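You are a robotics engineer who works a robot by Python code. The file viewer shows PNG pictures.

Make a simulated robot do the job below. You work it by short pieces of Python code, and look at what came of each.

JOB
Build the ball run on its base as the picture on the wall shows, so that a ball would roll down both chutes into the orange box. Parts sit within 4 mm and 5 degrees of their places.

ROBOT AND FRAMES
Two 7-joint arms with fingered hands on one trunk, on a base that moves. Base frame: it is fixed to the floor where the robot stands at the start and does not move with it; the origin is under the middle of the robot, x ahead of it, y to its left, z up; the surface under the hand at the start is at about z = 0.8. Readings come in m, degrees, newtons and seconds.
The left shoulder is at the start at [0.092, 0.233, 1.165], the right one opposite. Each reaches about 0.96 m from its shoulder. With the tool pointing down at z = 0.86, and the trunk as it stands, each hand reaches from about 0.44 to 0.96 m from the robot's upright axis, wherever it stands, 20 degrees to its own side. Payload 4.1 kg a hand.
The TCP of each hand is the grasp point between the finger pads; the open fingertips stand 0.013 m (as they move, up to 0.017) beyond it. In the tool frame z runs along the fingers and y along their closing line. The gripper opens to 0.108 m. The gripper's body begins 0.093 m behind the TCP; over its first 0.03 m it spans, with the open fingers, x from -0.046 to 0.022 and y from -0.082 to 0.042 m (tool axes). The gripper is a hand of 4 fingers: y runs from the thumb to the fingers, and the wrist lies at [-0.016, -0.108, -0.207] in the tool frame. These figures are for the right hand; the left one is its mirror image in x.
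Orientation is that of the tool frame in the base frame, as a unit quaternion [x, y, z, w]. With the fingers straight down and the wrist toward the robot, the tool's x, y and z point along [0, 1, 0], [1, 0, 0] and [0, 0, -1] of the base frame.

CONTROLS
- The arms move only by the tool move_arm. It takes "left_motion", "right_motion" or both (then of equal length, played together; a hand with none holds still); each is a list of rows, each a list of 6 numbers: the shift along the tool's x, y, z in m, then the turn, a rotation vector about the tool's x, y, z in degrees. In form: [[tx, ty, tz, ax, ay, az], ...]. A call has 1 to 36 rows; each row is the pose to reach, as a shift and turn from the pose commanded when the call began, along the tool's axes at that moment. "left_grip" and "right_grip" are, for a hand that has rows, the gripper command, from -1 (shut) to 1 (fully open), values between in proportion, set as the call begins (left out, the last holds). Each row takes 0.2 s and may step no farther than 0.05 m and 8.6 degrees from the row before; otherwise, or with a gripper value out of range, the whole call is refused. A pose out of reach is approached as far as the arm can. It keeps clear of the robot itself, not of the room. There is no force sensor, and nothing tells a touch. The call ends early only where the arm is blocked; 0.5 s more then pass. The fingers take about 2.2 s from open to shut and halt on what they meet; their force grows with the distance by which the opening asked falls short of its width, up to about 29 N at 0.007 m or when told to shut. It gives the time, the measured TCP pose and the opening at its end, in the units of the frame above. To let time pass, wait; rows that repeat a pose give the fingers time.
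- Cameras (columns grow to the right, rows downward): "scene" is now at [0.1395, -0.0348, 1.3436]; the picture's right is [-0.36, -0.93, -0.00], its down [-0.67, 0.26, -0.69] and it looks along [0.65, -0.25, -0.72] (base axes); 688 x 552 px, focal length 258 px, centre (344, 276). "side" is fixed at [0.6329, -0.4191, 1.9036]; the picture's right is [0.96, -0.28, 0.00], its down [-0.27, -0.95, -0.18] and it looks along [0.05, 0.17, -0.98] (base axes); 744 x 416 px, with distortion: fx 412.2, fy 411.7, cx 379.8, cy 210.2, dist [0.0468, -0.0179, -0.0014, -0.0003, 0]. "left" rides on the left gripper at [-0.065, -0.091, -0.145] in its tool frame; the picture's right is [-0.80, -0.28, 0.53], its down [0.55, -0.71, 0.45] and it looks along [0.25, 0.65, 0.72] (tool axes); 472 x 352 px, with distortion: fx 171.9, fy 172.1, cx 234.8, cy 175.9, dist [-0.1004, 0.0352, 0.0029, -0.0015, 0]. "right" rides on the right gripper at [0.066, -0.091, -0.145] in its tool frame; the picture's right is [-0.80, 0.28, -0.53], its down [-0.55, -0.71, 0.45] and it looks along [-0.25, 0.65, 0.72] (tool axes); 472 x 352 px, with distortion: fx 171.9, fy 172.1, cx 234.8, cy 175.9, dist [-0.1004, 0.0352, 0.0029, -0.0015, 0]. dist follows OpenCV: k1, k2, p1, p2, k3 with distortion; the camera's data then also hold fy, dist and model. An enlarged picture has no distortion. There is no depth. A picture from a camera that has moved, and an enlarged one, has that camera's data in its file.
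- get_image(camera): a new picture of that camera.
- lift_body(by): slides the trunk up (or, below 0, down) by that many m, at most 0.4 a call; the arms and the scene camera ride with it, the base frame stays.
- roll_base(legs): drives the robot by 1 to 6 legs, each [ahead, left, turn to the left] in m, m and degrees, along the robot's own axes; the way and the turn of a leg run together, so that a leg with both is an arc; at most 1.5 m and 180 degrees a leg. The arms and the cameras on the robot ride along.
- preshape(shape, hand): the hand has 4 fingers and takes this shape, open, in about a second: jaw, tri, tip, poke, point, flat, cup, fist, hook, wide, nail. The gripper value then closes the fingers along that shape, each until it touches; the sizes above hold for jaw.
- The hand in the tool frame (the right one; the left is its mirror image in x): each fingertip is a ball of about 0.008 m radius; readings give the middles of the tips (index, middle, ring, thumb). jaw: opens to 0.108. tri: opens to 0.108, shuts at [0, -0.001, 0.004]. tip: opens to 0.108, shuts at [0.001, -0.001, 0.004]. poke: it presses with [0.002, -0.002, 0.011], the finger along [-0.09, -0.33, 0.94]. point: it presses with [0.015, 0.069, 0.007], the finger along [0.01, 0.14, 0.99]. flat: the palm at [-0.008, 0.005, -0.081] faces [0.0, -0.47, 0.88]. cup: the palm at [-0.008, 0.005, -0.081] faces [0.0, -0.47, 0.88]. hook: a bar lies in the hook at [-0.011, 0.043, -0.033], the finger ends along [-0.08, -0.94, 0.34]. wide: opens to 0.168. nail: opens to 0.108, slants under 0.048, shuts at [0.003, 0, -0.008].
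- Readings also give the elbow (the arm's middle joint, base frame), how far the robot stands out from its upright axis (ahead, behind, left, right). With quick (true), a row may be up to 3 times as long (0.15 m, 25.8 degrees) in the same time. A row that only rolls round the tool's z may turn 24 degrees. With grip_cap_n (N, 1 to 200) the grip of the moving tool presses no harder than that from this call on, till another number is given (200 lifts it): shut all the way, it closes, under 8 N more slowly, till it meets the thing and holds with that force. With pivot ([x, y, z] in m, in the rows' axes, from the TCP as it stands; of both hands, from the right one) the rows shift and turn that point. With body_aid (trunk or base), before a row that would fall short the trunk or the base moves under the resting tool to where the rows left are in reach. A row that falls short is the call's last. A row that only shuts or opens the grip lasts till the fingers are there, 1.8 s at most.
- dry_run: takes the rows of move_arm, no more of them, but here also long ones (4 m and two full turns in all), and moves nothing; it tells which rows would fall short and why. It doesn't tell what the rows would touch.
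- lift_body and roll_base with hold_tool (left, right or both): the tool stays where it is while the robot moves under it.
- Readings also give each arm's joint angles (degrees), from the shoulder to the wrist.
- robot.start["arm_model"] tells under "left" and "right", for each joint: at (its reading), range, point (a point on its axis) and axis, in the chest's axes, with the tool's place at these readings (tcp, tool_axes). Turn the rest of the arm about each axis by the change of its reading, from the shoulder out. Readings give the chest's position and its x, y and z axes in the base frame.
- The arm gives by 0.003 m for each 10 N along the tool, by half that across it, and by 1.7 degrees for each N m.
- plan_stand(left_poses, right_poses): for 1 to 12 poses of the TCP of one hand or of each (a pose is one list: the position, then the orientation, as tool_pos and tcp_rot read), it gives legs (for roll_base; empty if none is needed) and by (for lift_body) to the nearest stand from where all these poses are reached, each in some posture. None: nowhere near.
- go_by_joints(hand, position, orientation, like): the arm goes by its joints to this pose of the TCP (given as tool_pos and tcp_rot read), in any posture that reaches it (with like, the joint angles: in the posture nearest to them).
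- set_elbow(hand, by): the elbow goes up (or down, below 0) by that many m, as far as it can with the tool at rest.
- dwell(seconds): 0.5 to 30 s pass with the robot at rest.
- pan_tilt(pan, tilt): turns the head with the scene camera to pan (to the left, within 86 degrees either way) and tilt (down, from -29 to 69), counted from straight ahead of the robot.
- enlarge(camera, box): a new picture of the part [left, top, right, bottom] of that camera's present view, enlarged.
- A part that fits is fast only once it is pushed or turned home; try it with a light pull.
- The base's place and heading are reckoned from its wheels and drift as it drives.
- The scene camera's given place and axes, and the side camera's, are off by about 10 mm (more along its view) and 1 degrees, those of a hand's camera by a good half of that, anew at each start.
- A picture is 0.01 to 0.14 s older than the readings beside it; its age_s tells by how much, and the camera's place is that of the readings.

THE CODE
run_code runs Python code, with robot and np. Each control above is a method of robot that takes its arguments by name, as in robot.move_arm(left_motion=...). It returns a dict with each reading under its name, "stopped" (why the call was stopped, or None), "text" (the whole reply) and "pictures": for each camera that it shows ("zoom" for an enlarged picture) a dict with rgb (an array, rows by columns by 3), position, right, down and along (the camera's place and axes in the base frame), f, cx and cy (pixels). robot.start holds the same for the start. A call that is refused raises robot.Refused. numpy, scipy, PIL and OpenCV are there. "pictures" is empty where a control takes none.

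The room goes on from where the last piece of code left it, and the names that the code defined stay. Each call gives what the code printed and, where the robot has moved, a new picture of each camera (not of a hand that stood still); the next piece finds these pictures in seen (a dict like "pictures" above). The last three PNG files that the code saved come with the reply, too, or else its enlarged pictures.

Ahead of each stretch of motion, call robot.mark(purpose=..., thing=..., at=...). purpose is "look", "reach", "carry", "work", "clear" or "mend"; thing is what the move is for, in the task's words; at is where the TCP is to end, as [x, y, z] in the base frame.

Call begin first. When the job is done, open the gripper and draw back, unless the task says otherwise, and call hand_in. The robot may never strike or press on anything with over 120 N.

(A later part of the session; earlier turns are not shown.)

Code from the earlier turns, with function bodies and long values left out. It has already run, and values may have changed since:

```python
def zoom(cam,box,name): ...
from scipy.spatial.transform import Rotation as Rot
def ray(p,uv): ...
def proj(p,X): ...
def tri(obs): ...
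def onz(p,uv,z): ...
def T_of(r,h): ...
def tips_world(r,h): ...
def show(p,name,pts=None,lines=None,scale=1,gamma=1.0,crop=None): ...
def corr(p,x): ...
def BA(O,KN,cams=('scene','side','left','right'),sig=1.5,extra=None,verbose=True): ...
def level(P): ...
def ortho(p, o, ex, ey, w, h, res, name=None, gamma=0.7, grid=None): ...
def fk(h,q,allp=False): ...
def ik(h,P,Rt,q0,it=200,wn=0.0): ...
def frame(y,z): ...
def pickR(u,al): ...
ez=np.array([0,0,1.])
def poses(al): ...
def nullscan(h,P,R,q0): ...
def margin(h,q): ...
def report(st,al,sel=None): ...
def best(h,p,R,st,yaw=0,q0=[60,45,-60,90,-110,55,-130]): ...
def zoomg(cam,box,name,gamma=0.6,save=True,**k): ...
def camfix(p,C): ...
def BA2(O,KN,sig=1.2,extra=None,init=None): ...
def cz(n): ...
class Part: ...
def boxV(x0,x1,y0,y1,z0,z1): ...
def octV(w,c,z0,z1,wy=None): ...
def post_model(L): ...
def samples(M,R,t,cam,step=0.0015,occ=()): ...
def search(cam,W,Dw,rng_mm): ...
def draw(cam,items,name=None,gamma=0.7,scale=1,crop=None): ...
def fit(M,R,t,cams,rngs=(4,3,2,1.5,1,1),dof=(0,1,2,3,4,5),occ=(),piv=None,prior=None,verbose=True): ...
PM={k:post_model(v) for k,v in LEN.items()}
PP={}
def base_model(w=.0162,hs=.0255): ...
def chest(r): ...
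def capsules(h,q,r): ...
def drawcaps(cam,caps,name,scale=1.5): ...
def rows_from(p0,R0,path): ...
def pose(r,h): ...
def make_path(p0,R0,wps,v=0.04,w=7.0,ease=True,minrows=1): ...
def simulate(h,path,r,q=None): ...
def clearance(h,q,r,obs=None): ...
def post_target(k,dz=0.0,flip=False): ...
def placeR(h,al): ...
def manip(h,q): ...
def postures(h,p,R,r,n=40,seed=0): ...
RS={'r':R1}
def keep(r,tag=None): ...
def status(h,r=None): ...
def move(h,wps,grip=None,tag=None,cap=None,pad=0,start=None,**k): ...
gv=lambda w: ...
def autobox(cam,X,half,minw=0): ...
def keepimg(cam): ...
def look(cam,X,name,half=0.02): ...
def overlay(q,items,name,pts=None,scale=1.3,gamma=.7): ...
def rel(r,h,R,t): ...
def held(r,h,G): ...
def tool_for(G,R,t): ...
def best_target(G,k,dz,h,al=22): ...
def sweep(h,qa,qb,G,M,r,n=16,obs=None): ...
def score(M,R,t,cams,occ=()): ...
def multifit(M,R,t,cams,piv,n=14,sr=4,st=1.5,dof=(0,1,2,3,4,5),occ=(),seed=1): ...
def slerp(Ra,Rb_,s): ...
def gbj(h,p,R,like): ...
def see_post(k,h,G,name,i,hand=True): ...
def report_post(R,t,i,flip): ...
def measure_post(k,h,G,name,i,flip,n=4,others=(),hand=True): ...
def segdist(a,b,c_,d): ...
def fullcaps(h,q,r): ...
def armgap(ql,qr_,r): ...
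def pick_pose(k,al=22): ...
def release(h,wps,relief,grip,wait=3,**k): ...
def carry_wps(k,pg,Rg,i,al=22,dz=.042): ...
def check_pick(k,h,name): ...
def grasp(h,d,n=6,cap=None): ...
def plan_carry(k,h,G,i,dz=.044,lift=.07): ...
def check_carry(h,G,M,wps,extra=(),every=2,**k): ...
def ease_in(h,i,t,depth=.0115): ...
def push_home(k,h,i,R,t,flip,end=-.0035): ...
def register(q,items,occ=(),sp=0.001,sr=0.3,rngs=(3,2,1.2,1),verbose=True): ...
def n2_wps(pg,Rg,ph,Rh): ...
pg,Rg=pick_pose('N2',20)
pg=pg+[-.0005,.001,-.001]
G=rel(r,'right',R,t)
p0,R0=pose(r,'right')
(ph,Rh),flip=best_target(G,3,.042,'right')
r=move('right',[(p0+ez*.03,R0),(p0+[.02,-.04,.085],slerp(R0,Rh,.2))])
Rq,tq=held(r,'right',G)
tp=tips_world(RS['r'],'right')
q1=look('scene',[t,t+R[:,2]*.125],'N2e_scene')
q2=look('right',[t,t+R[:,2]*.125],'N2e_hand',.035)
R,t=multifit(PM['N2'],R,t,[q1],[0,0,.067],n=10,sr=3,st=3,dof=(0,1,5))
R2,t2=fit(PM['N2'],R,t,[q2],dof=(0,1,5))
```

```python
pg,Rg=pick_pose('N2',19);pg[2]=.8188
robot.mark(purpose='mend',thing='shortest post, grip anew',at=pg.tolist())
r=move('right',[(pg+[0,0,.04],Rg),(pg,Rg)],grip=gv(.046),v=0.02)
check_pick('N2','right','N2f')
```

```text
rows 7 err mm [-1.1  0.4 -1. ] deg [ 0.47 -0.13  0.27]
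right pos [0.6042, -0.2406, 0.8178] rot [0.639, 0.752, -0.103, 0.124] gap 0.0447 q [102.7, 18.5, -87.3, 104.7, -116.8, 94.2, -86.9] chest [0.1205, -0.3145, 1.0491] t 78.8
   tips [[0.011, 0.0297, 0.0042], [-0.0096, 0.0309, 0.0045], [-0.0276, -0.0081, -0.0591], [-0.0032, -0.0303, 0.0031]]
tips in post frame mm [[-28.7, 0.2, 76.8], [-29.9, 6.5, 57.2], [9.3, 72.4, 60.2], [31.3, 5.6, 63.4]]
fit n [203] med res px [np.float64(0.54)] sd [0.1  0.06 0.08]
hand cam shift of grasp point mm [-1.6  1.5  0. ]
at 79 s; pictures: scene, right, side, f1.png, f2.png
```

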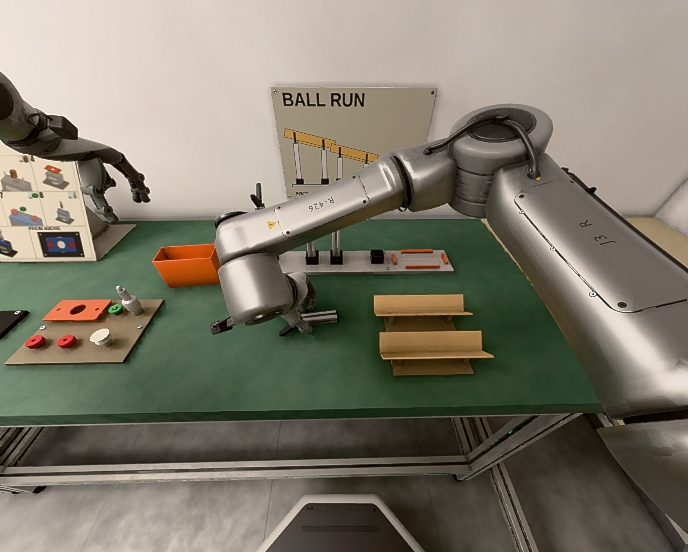

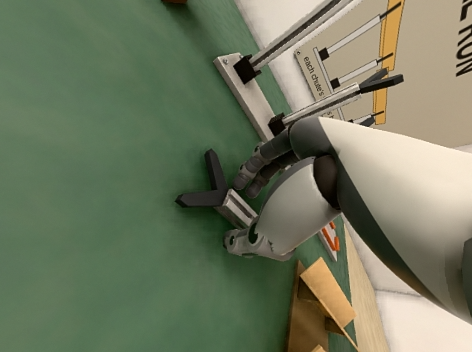

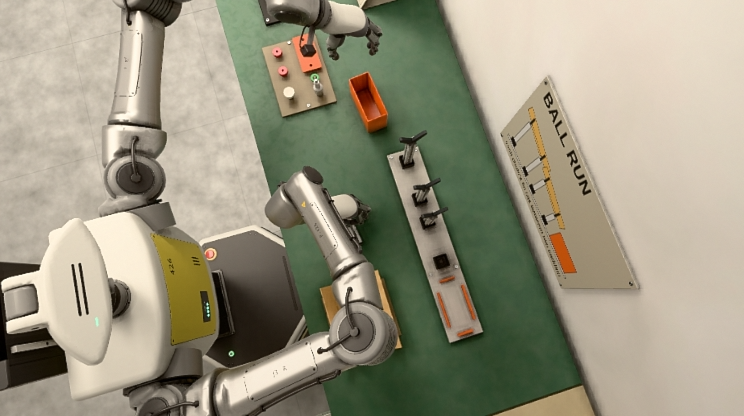

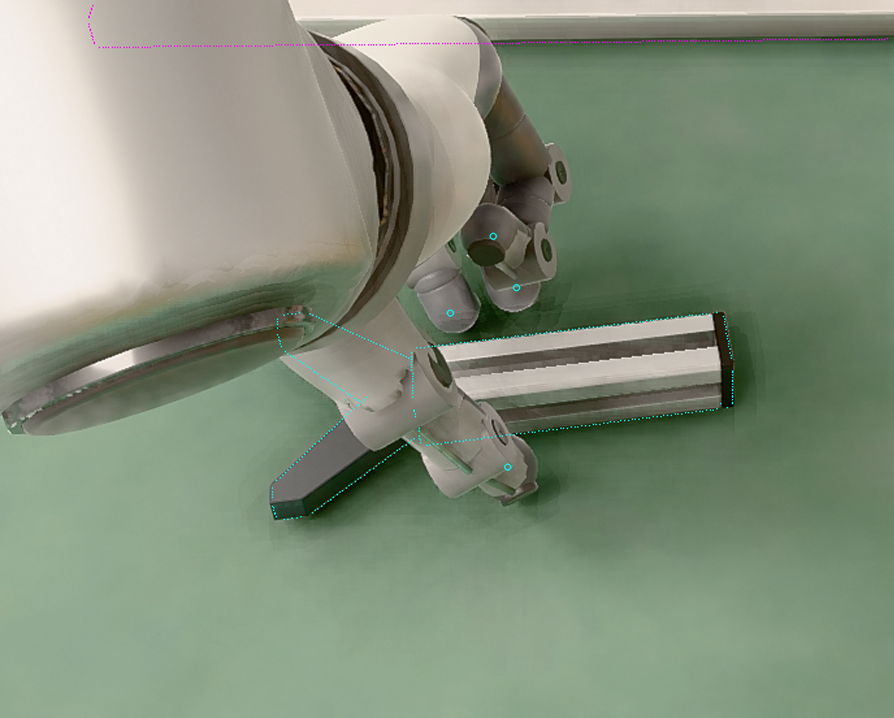

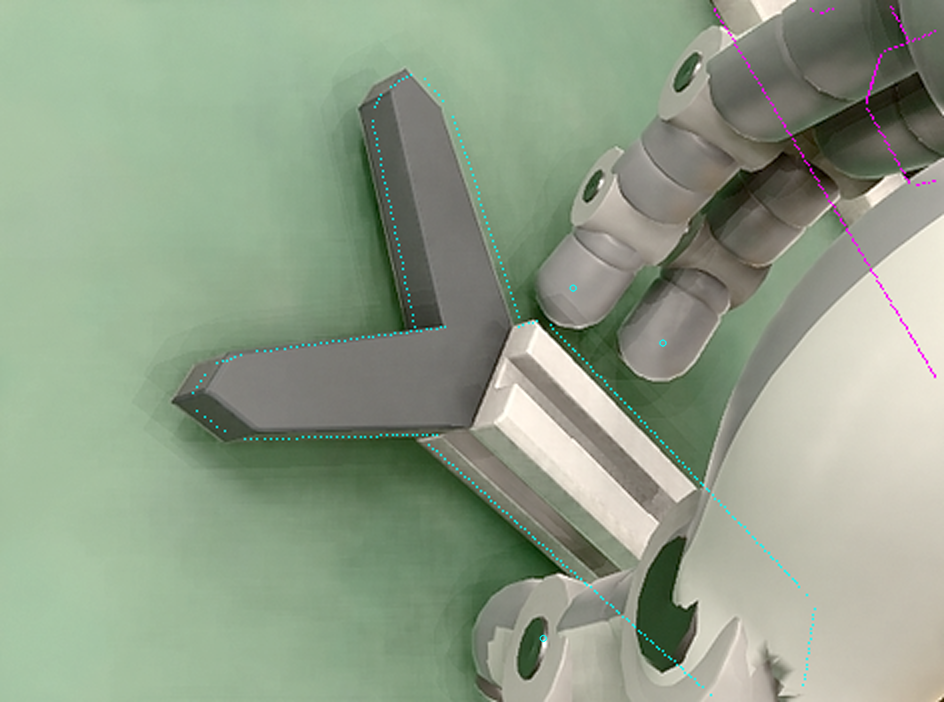

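```python
r=grasp('right',[.0003,-.0005,.0007],n=6)
check_pick('N2','right','N2g')
```

```text
right pos [0.6043, -0.2406, 0.8181] rot [0.639, 0.752, -0.103, 0.124] gap 0.0161 q [102.7, 18.5, -87.3, 104.7, -116.8, 94.2, -86.9] chest [0.1205, -0.3145, 1.0491] t 81.5
   tips [[0.0088, 0.0161, 0.0036], [-0.0091, 0.0156, 0.0038], [-0.0266, -0.0061, -0.0703], [0.0003, -0.0142, 0.0019]]
tips in post frame mm [[-15.2, 1.7, 74.8], [-14.7, 7.2, 57.8], [7.3, 83.0, 64.7], [15.1, 6.0, 67.2]]
fit n [203] med res px [np.float64(0.46)] sd [0.06 0.06 0.06]
hand cam shift of grasp point mm [-0.6  1.9  0. ]
at 81 s; pictures: scene, right, side, f1.png, f2.png
```

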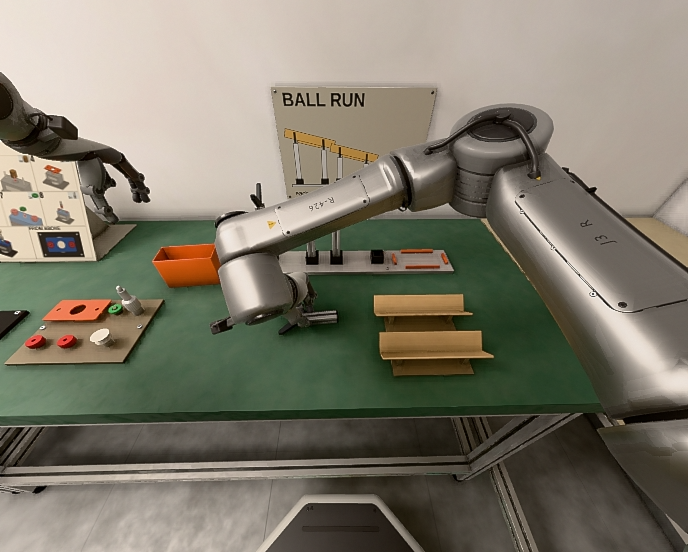

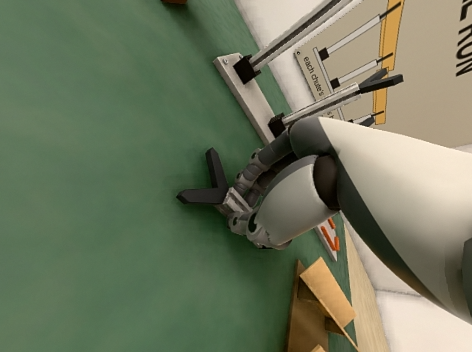

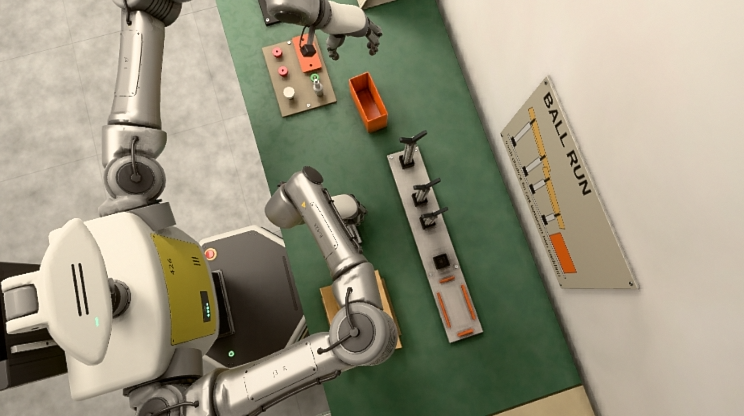

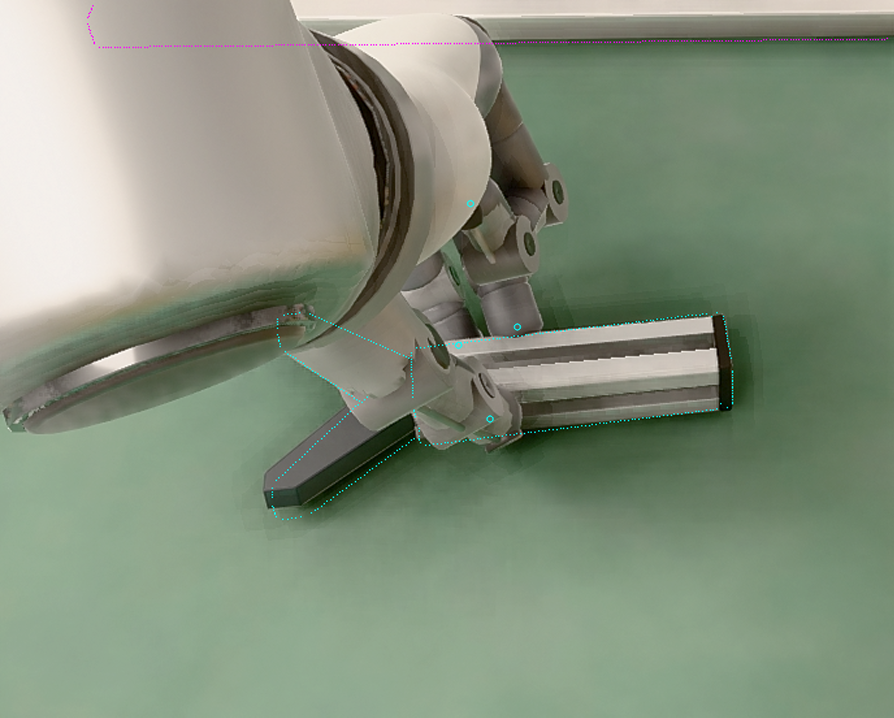

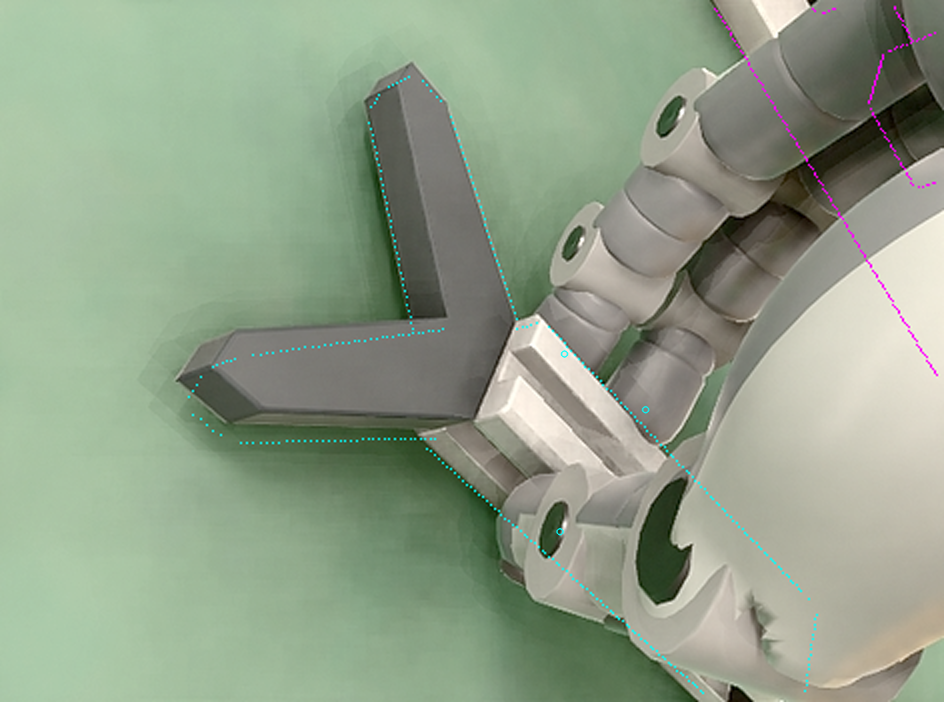

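```python
G=rel(RS['r'],'right',*PP['N2']);p0,R0=pose(RS['r'],'right');(ph,Rh),flip=best_target(G,3,.042,'right')
robot.mark(purpose='carry',thing='shortest post to the fourth socket',at=(ph-ez*.042).tolist())
r=move('right',[(p0+ez*.035,R0),(np.array([.665,-.32,.92]),slerp(R0,Rh,.33))],v=.035,w=6)
Rq,tq=held(r,'right',G)
q1=look('scene',[tq,tq+Rq[:,2]*.125],'N2h_scene');q2=look('right',[tq,tq+Rq[:,2]*.125],'N2h_hand',.035)
R,t=multifit(PM['N2'],Rq,tq,[q1,q2],[0,0,.067],n=12,sr=6);print(t-tq,Rot.from_matrix(R@Rq.T).as_rotvec(degrees=True))
tp=tips_world(RS['r'],'right');print('tips in post frame mm',((tp-t)@R*1000).round(1).tolist())
overlay(q1,[(PM['N2'],R,t)],'f1',tp);overlay(q2,[(PM['N2'],R,t)],'f2',tp,scale=2)
```

```text
rows 8 err mm [-0.1 -1.3  1.2] deg [-0.17  0.11 -0.5 ]
right pos [0.6649, -0.3213, 0.9212] rot [0.663, 0.742, 0.074, -0.062] gap 0.0155 q [93.7, 51.2, -72.2, 115.8, -113.8, 73.2, -92.6] chest [0.1208, -0.3146, 1.0482] t 84.3
   tips [[0.0088, 0.0161, 0.0036], [-0.0087, 0.0161, 0.0031], [-0.0261, -0.004, -0.0712], [0.0003, -0.0142, 0.0019]]
scores [0.65, 0.65, 0.65, 0.65, 0.65, 0.65]
fit n [250, 212] med res px [np.float64(0.63), np.float64(0.53)] sd [0.1  0.06 0.13 0.09 0.14 0.1 ]
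[-0.0019 -0.001   0.0008] [-0.7302  2.3252 -1.4758]
tips in post frame mm [[-13.9, 1.7, 75.8], [-14.5, 7.6, 59.3], [8.0, 83.0, 64.8], [16.1, 5.1, 66.8]]
at 84 s; pictures: scene, right, side, f1.png, f2.png
```

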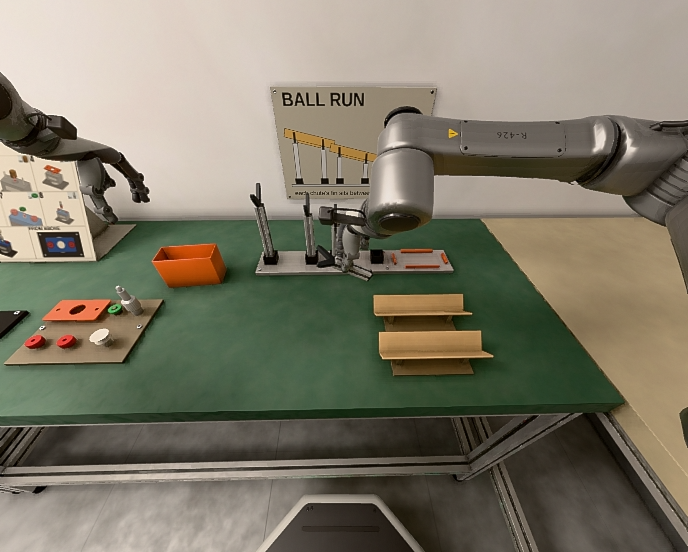

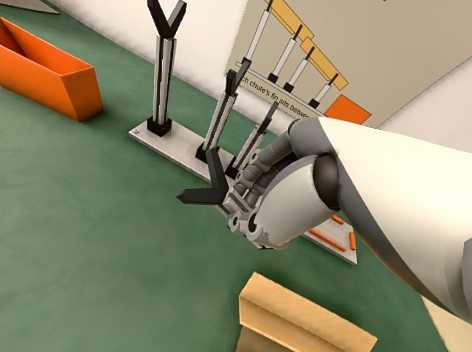

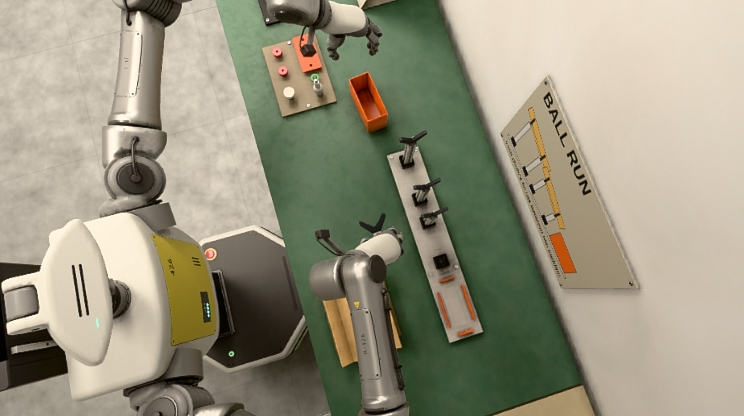

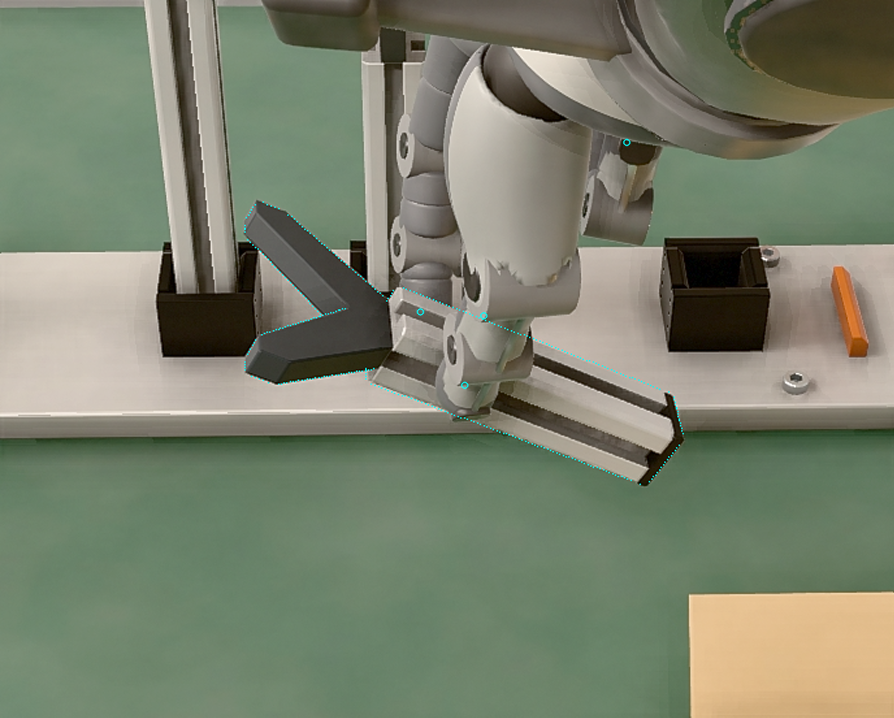

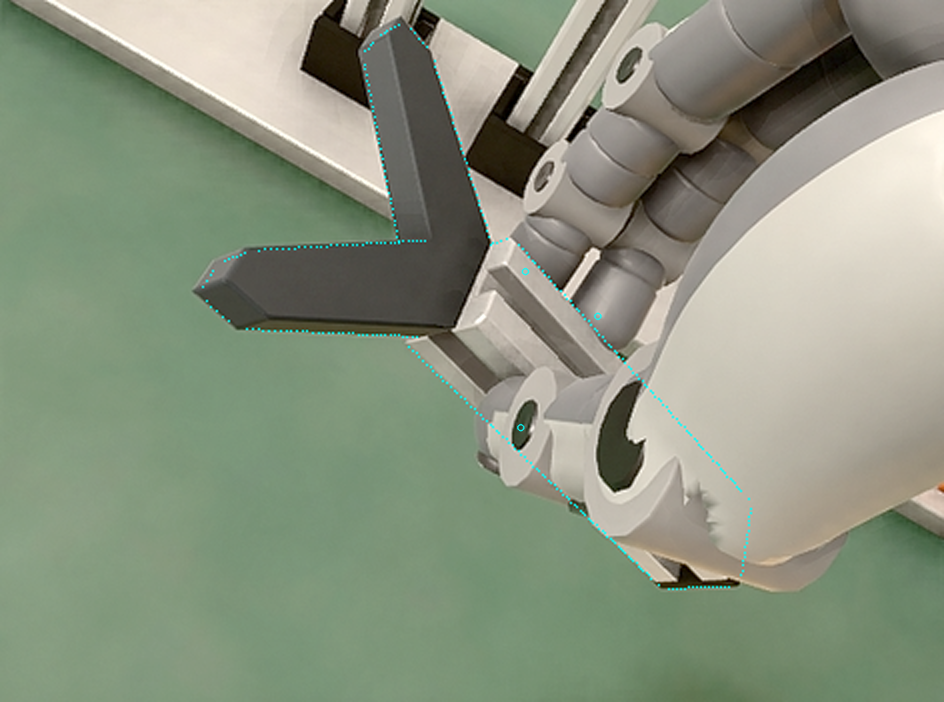

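```python
G=rel(RS['r'],'right',R,t);p0,R0=pose(RS['r'],'right');(ph,Rh),flip=best_target(G,3,.040,'right')
wps=[(ph+[-.06,.012,.02],slerp(R0,Rh,.6)),(ph,Rh)]
check_carry('right',G,PM['N2'],wps,extra=[(ph-ez*.02,Rh),(ph-ez*.04,Rh)],every=1)
r=RS['r'];c,Rc=chest(r)
print('now');
for q in nullscan('right',Rc.T@(p0-c),Rc.T@R0,r['right_joint angles'])[::2]:
    el=capsules('right',q,r)[1][1]
    if el[2]<1.08: continue
    sim=simulate('right',make_path(p0,R0,wps)+[(ph-ez*.02,Rh),(ph-ez*.04,Rh)],r,q)
    print('  ',q.round(0),el.round(2),'->',sim[-1][0].round(0),round(max(e for _,e in sim),4),*clearance('right',sim[-1][0],r))
print(r['right_elbow'])
```

```text
0 [ 0.672 -0.333  0.925] [  91.   55.  -71.  116. -113.   69.  -94.] e0.000 part: chutes 0.031 arm: 0.146 ('hand', 'postN1') other arm 0.324 ('cam', 'cam')
1 [ 0.682 -0.348  0.93 ] [  88.   59.  -69.  115. -112.   63.  -96.] e0.000 part: chutes 0.038 arm: 0.149 ('hand', 'postN1') other arm 0.347 ('cam', 'cam')
2 [ 0.695 -0.364  0.934] [  84.   63.  -68.  114. -111.   57.  -98.] e0.000 part: postN1 0.045 arm: 0.154 ('hand', 'chutes') other arm 0.349 ('upper', 'upper')
3 [ 0.709 -0.379  0.937] [  80.   67.  -66.  113. -108.   49. -101.] e0.000 part: postN1 0.037 arm: 0.148 ('hand', 'chutes') other arm 0.35 ('upper', 'upper')
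4 [ 0.724 -0.393  0.939] [  75.   69.  -65.  110. -104.   40. -106.] e0.000 part: postN1 0.043 arm: 0.14 ('hand', 'chutes') other arm 0.35 ('upper', 'upper')
5 [ 0.74  -0.403  0.939] [  71.   70.  -64.  106.  -98.   32. -111.] e0.000 part: sockets 0.046 arm: 0.13 ('hand', 'chutes') other arm 0.351 ('upper', 'upper')
6 [ 0.756 -0.408  0.939] [  66.   70.  -63.  103.  -90.   25. -118.] e0.000 part: sockets 0.036 arm: 0.121 ('hand', 'chutes') other arm 0.351 ('upper', 'upper')
7 [ 0.772 -0.412  0.935] [  60.   68.  -60.   99.  -80.   20. -129.] e0.000 part: sockets 0.027 arm: 0.11 ('hand', 'chutes') other arm 0.352 ('upper', 'upper')
8 [ 0.785 -0.415  0.93 ] [  54.   64.  -55.   96.  -71.   18. -140.] e0.000 part: sockets 0.022 arm: 0.098 ('drum', 'chutes') other arm 0.352 ('upper', 'upper')
9 [ 0.797 -0.417  0.924] [  48.   60.  -50.   93.  -65.   19. -148.] e0.000 part: sockets 0.017 arm: 0.06 ('elbow', 'side table') other arm 0.353 ('upper', 'upper')
10 [ 0.806 -0.417  0.919] [  45.   56.  -45.   91.  -62.   19. -153.] e0.000 part: sockets 0.014 arm: 0.031 ('elbow', 'side table') other arm 0.353 ('upper', 'upper')
11 [ 0.806 -0.417  0.899] [  42.   54.  -44.   90.  -61.   20. -156.] e0.000 part: sockets 0.0 arm: 0.015 ('elbow', 'side table') other arm 0.353 ('upper', 'upper')
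12 [ 0.806 -0.417  0.879] [  40.   52.  -43.   89.  -61.   20. -159.] e0.000 part: sockets 0.0 arm: -0.002 ('elbow', 'side table') other arm 0.354 ('upper', 'upper')
now
   [  89.   50.  -67.  115. -115.   76.  -95.] [ 0.55 -0.72  1.11] -> [  39.   51.  -40.   88.  -65.   22. -157.] 0.0001 -0.01 ('elbow', 'side table')
   [  97.   52.  -78.  115. -112.   69.  -91.] [ 0.54 -0.72  1.16] -> [  41.   53.  -46.   89.  -58.   18. -162.] 0.0002 0.005 ('elbow', 'side table')
   [ 106.   52.  -88.  115. -110.   62.  -88.] [ 0.53 -0.71  1.2 ] -> [  42.   54.  -49.   90.  -53.   16. -165.] 0.0002 0.013 ('elbow', 'side table')
   [ 114.   52.  -99.  115. -108.   54.  -84.] [ 0.52 -0.69  1.24] -> [  43.   55.  -50.   90.  -51.   15. -167.] 0.0001 0.016 ('drum', 'table')
   [ 122.   49. -109.  115. -106.   46.  -81.] [ 0.51 -0.67  1.28] -> [  43.   55.  -51.   90.  -49.   15. -168.] 0.0001 0.016 ('drum', 'table')
   [ 130.   46. -119.  114. -105.   38.  -77.] [ 0.49 -0.64  1.32] -> [  97.   58. -127.   87. -100.  -34.  -77.] 0.0001 0.032 ('drum', 'chutes')
   [ 137.   41. -128.  114. -104.   29.  -72.] [ 0.47 -0.6   1.35] -> [  89.   63. -111.   88. -112.  -24.  -73.] 0.0001 0.031 ('drum', 'chutes')
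   [ 143.   35. -136.  114. -104.   21.  -67.] [ 0.45 -0.56  1.38] -> [  83.   64. -100.   90. -123.  -18.  -66.] 0.0 0.031 ('drum', 'chutes')
   [ 148.   28. -143.  114. -107.   13.  -58.] [ 0.43 -0.52  1.4 ] -> [  79.   65.  -94.   91. -131.  -15.  -60.] 0.0 0.031 ('drum', 'chutes')
   [ 151.   24. -145.  114. -114.   10.  -46.] [ 0.41 -0.49  1.4 ] -> [  77.   65.  -89.   92. -139.  -12.  -53.] 0.0001 0.031 ('drum', 'chutes')
[0.5405, -0.7223, 1.1549]
at 84 s; pictures: none, as the robot has not moved
```

```python
r=keep(robot.set_elbow(hand='right',by=0.19));status('right');print(r['right_elbow'])
p0,R0=pose(r,'right')
check_carry('right',G,PM['N2'],wps,extra=[(ph-ez*.02,Rh),(ph-ez*.04,Rh)],every=2)
print(robot.dry_run(right_motion=rows_from(p0,R0,make_path(p0,R0,wps)+[(ph-ez*.04,Rh)]))['text'])
```

```text
right pos [0.6652, -0.3218, 0.9212] rot [0.663, 0.742, 0.074, -0.063] gap 0.0155 q [132.9, 44.3, -121.5, 114.6, -104.2, 35.7, -75.3] chest [0.1215, -0.3139, 1.0478] t 86.0
   tips [[0.0088, 0.0161, 0.0036], [-0.0087, 0.0161, 0.0031], [-0.0261, -0.004, -0.0712], [0.0003, -0.0142, 0.0019]]
[0.4705, -0.6225, 1.3477]
0 [ 0.673 -0.334  0.925] [ 131.   48. -122.  115. -106.   32.  -76.] e0.000 part: chutes 0.031 arm: 0.146 ('hand', 'postN1') other arm 0.324 ('cam', 'cam')
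2 [ 0.695 -0.364  0.934] [ 127.   57. -123.  114. -109.   23.  -77.] e0.000 part: postN1 0.044 arm: 0.154 ('hand', 'chutes') other arm 0.345 ('upper', 'upper')
4 [ 0.724 -0.393  0.939] [ 122.   64. -126.  110. -107.    8.  -80.] e0.000 part: postN1 0.043 arm: 0.14 ('hand', 'chutes') other arm 0.346 ('upper', 'upper')
6 [ 0.756 -0.408  0.939] [ 116.   65. -129.  103. -106.   -9.  -78.] e0.000 part: sockets 0.035 arm: 0.121 ('hand', 'chutes') other arm 0.346 ('upper', 'upper')
8 [ 0.785 -0.415  0.93 ] [ 107.   64. -126.   96. -105.  -21.  -75.] e0.000 part: sockets 0.022 arm: 0.098 ('drum', 'chutes') other arm 0.347 ('upper', 'upper')
10 [ 0.806 -0.417  0.919] [ 101.   62. -124.   90. -104.  -29.  -72.] e0.000 part: sockets 0.014 arm: 0.067 ('drum', 'chutes') other arm 0.348 ('upper', 'upper')
11 [ 0.806 -0.417  0.899] [  98.   61. -123.   89. -103.  -30.  -75.] e0.000 part: sockets 0.0 arm: 0.049 ('drum', 'chutes') other arm 0.348 ('upper', 'upper')
12 [ 0.806 -0.417  0.879] [  95.   60. -123.   88. -103.  -31.  -76.] e0.000 part: sockets 0.0 arm: 0.032 ('drum', 'chutes') other arm 0.348 ('upper', 'upper')
every row is in reach
right fingertips at the last pose, as now bent (base frame): [[0.823, -0.409, 0.888], [0.823, -0.415, 0.871], [0.803, -0.491, 0.876], [0.793, -0.413, 0.879]]
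at 86 s; pictures: scene, side
```

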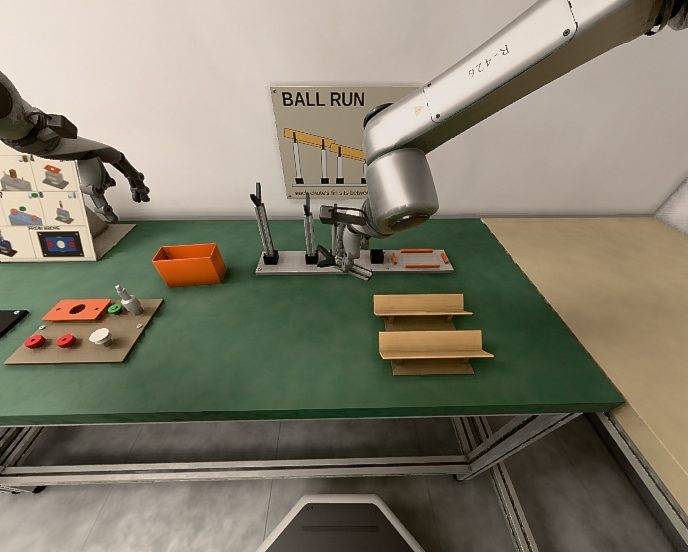

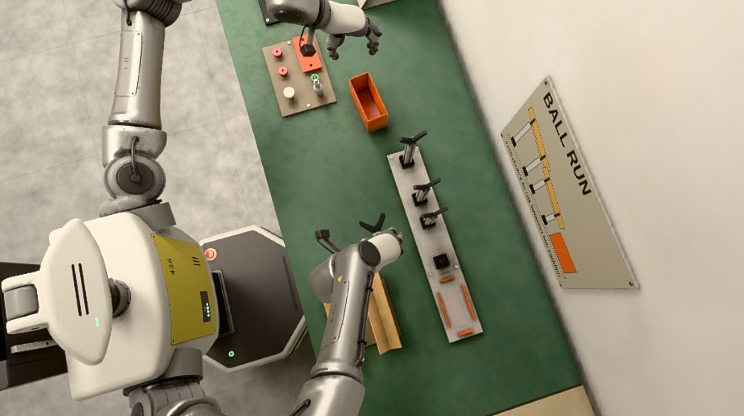

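```python
r=move('right',wps)
print(clearance('right',np.array(r['right_joint angles']),r),r['right_elbow'])
PP['N1']=post_target(2,.0013);oth=[(PM[k],*PP[k]) for k in ('A','C','N1')]
R,t=measure_post('N2','right',G,'N2i',3,flip,n=8,others=oth)
```

```text
rows 11 err mm [1.4 1.7 0.3] deg [-0.23 -0.01  0.22]
right pos [0.8077, -0.4153, 0.9198] rot [0.563, 0.583, 0.428, -0.401] gap 0.0165 q [100.8, 61.7, -123.6, 90.7, -103.2, -28.5, -73.6] chest [0.1207, -0.3158, 1.0497] t 89.4
   tips [[0.0088, 0.0161, 0.0036], [-0.0107, 0.0147, 0.0021], [-0.0261, -0.004, -0.0712], [0.0003, -0.0142, 0.0019]]
(np.float64(0.069), ('drum', 'chutes')) [0.4992, -0.7751, 1.1846]
reg scene [-0.1  0.2 -0. ] [-0.08 -0.01  0.02] n 743 med 0.29
reg side [-0.  -0.  -0.1] [ 0.01 -0.    0.  ] n 344 med 0.5
reg right [ 1.   0.1 -1.1] [ 0.45  0.05 -0.36] n 682 med 0.48
scores [0.57, 0.57, 0.57, 0.57, 0.57, 0.57]
fit n [251, 150, 212] med res px [np.float64(0.2), np.float64(0.28), np.float64(0.48)] sd [0.06 0.03 0.07 0.03 0.06 0.07]
foot rel socket mm [ 1.2  2.2 41.6] rot deg [ 0.01 -1.01 -0.54]
foot rel socket mm [ 2.3  2.  41.3] rot deg [-0.11 -1.86 -0.54]
at 89 s; pictures: scene, right, side, f1.png, f2.png, f3.png
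```

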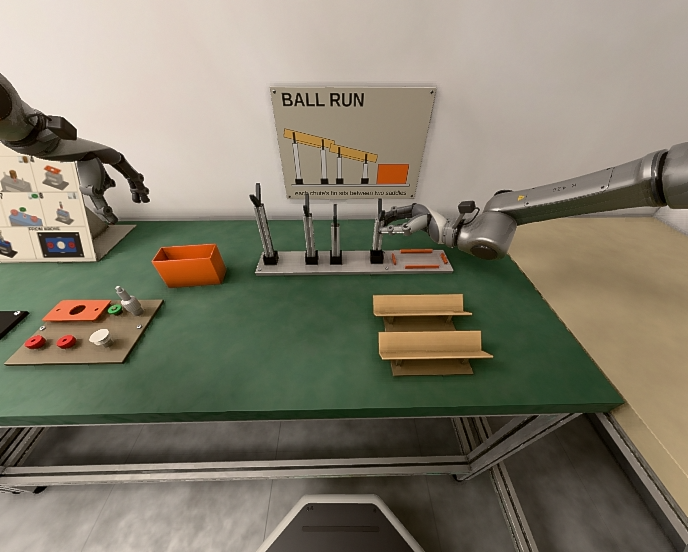

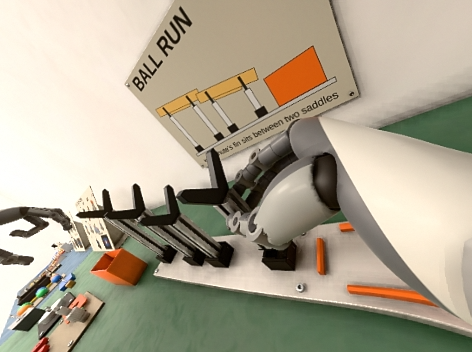

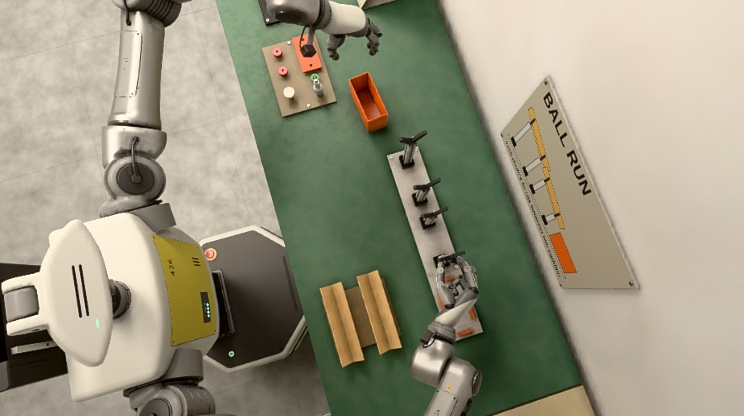

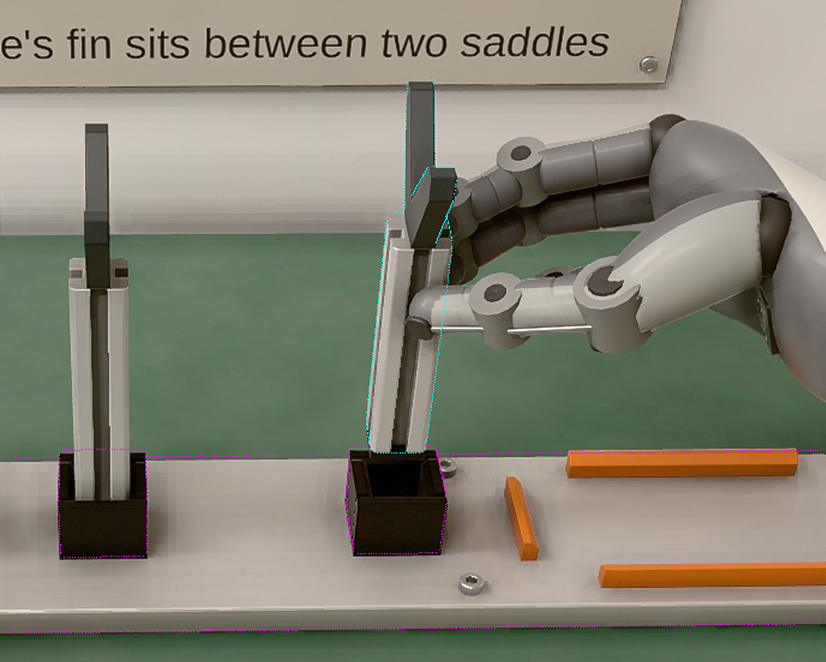

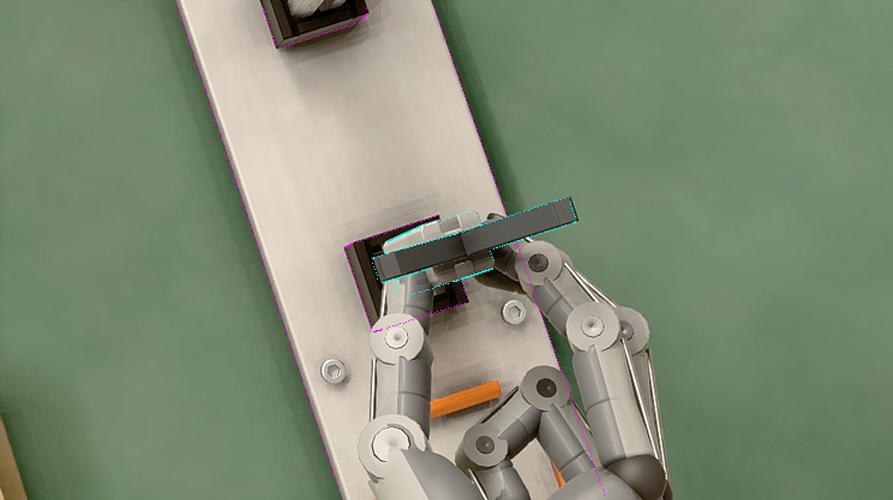

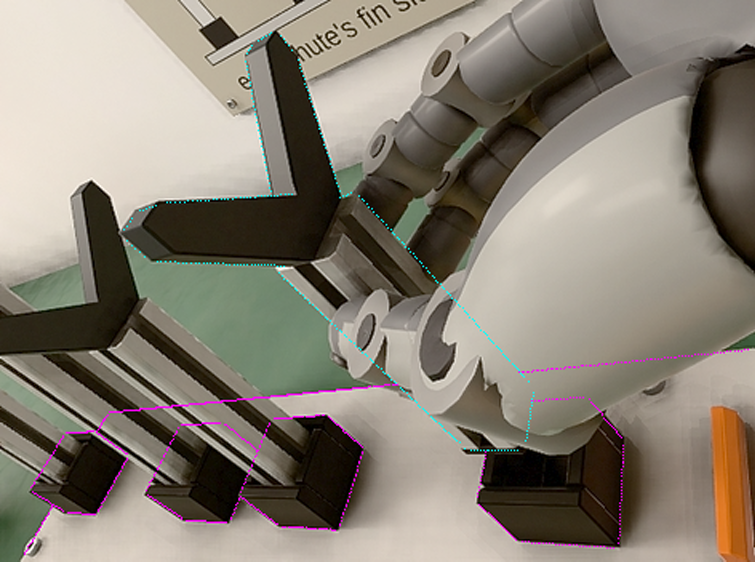

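```python
G=rel(RS['r'],'right',R,t)
ease_in('right',3,t,depth=.023)
R,t=measure_post('N2','right',G,'N2j',3,flip,others=oth)
```

```text
right pos [0.8051, -0.4177, 0.8979] rot [0.563, 0.582, 0.427, -0.401] gap 0.0159 q [97.5, 61.1, -122.5, 90.0, -102.6, -29.4, -76.2] chest [0.1206, -0.316, 1.0497] t 90.9
   tips [[0.0099, 0.0153, 0.0046], [-0.0072, 0.0162, 0.0033], [-0.0261, -0.004, -0.0712], [0.0003, -0.0142, 0.0019]]
[-0.9017 -0.2338  1.1   ]
reg scene [-0.1  0.2 -0. ] [-0.07 -0.    0.02] n 744 med 0.28
reg side [-0.  -0.  -0.1] [ 0.02 -0.    0.01] n 340 med 0.5
reg right [0.1 1.1 0.2] [ 0.24  0.23 -0.2 ] n 691 med 0.26
scores [0.6, 0.6, 0.6, 0.6]
fit n [224, 133, 202] med res px [np.float64(0.41), np.float64(0.52), np.float64(0.31)] sd [0.07 0.03 0.06 0.04 0.07 0.09]
foot rel socket mm [-0.   0.2 18.8] rot deg [-0.62 -2.5   0.37]
foot rel socket mm [-2.7  0.8 19.2] rot deg [-0.4  -2.29  0.21]
at 91 s; pictures: scene, right, side, f1.png, f2.png, f3.png
```

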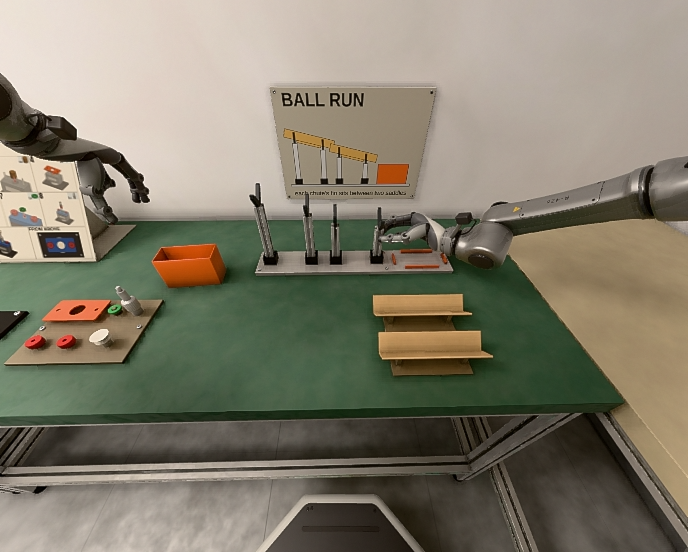

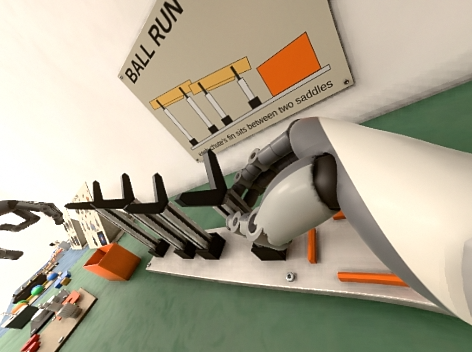

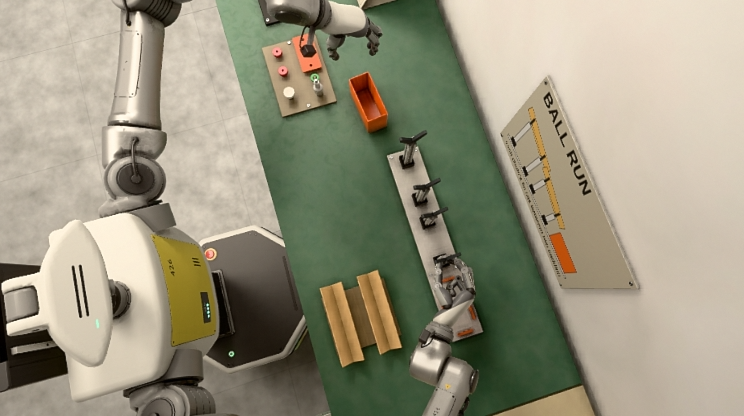

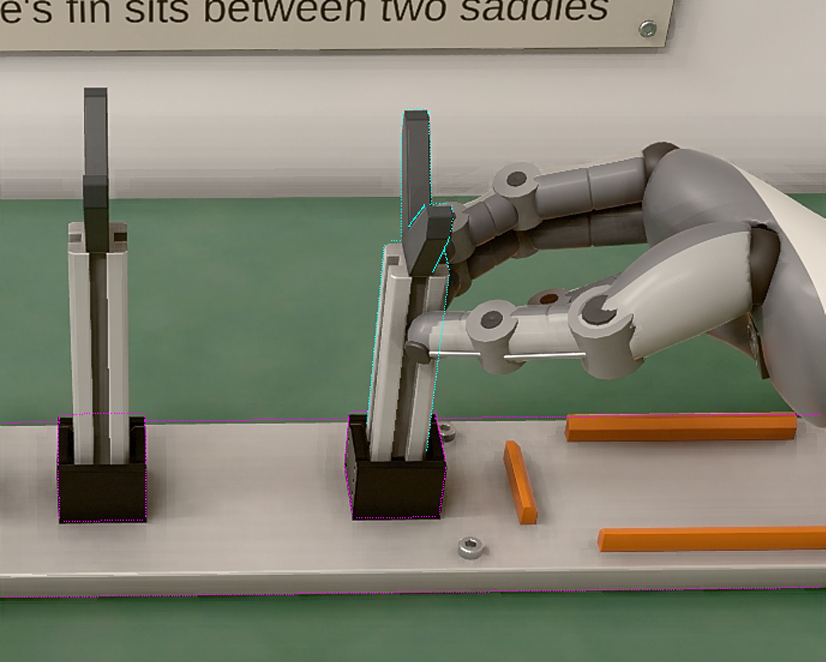

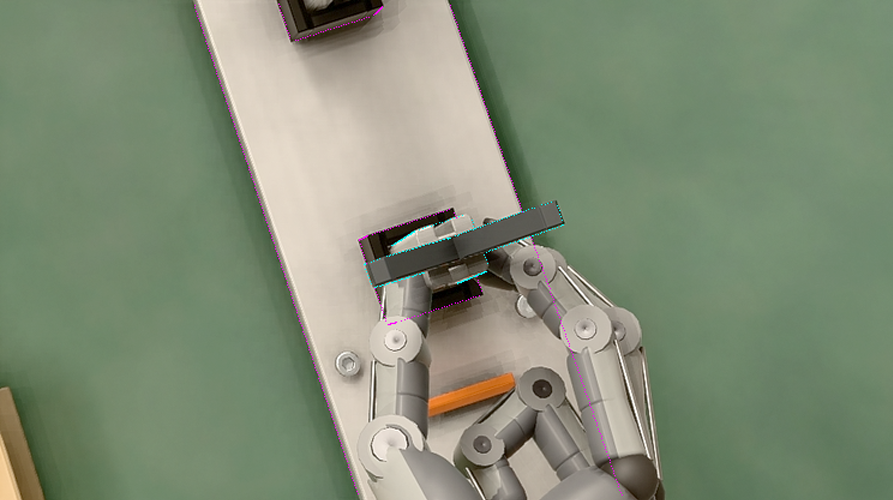

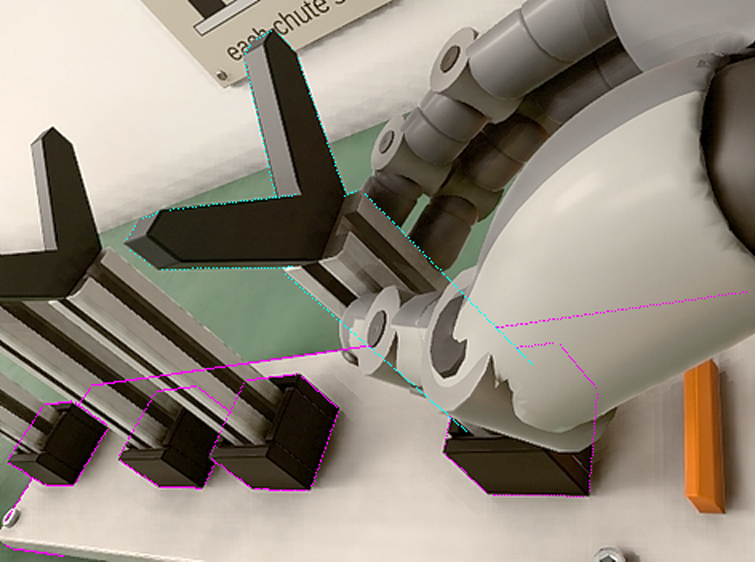

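```python
t[:2]=post_target(3)[1][:2]
G,relief=push_home('N2','right',3,R,t,flip,end=-.003)
R,t=measure_post('N2','right',G,'N2k',3,flip,others=oth)
print(clearance('right',np.array(RS['r']['right_joint angles']),RS['r']))
```

```text
right pos [0.8085, -0.4166, 0.8786] rot [0.572, 0.569, 0.421, -0.415] gap 0.0159 q [95.7, 59.5, -122.6, 87.9, -103.2, -30.0, -73.6] chest [0.1191, -0.3167, 1.0494] t 92.4
   tips [[0.0099, 0.0153, 0.0046], [-0.0077, 0.0148, 0.0029], [-0.0261, -0.004, -0.0712], [0.0003, -0.0142, 0.0019]]
short by mm [0.6159 1.623  2.6874]
reg scene [-0.1  0.2 -0.1] [-0.07 -0.01  0.02] n 741 med 0.31
reg side [-0.  -0.  -0.1] [ 0.02 -0.    0.01] n 343 med 0.49
reg right [ 1.   0.7 -0.5] [ 0.31  0.12 -0.26] n 519 med 0.26
scores [0.64, 0.64, 0.64, 0.63]
fit n [196, 138, 194] med res px [np.float64(0.38), np.float64(0.29), np.float64(0.27)] sd [0.08 0.04 0.06 0.05 0.07 0.08]
foot rel socket mm [-0.2  0.2  1.5] rot deg [-0.08  0.34  0.08]
foot rel socket mm [-0.5  0.4  0.8] rot deg [-0.02  0.26 -0.05]
(np.float64(0.035), ('drum', 'chutes'))
at 92 s; pictures: scene, right, side, f1.png, f2.png, f3.png
```

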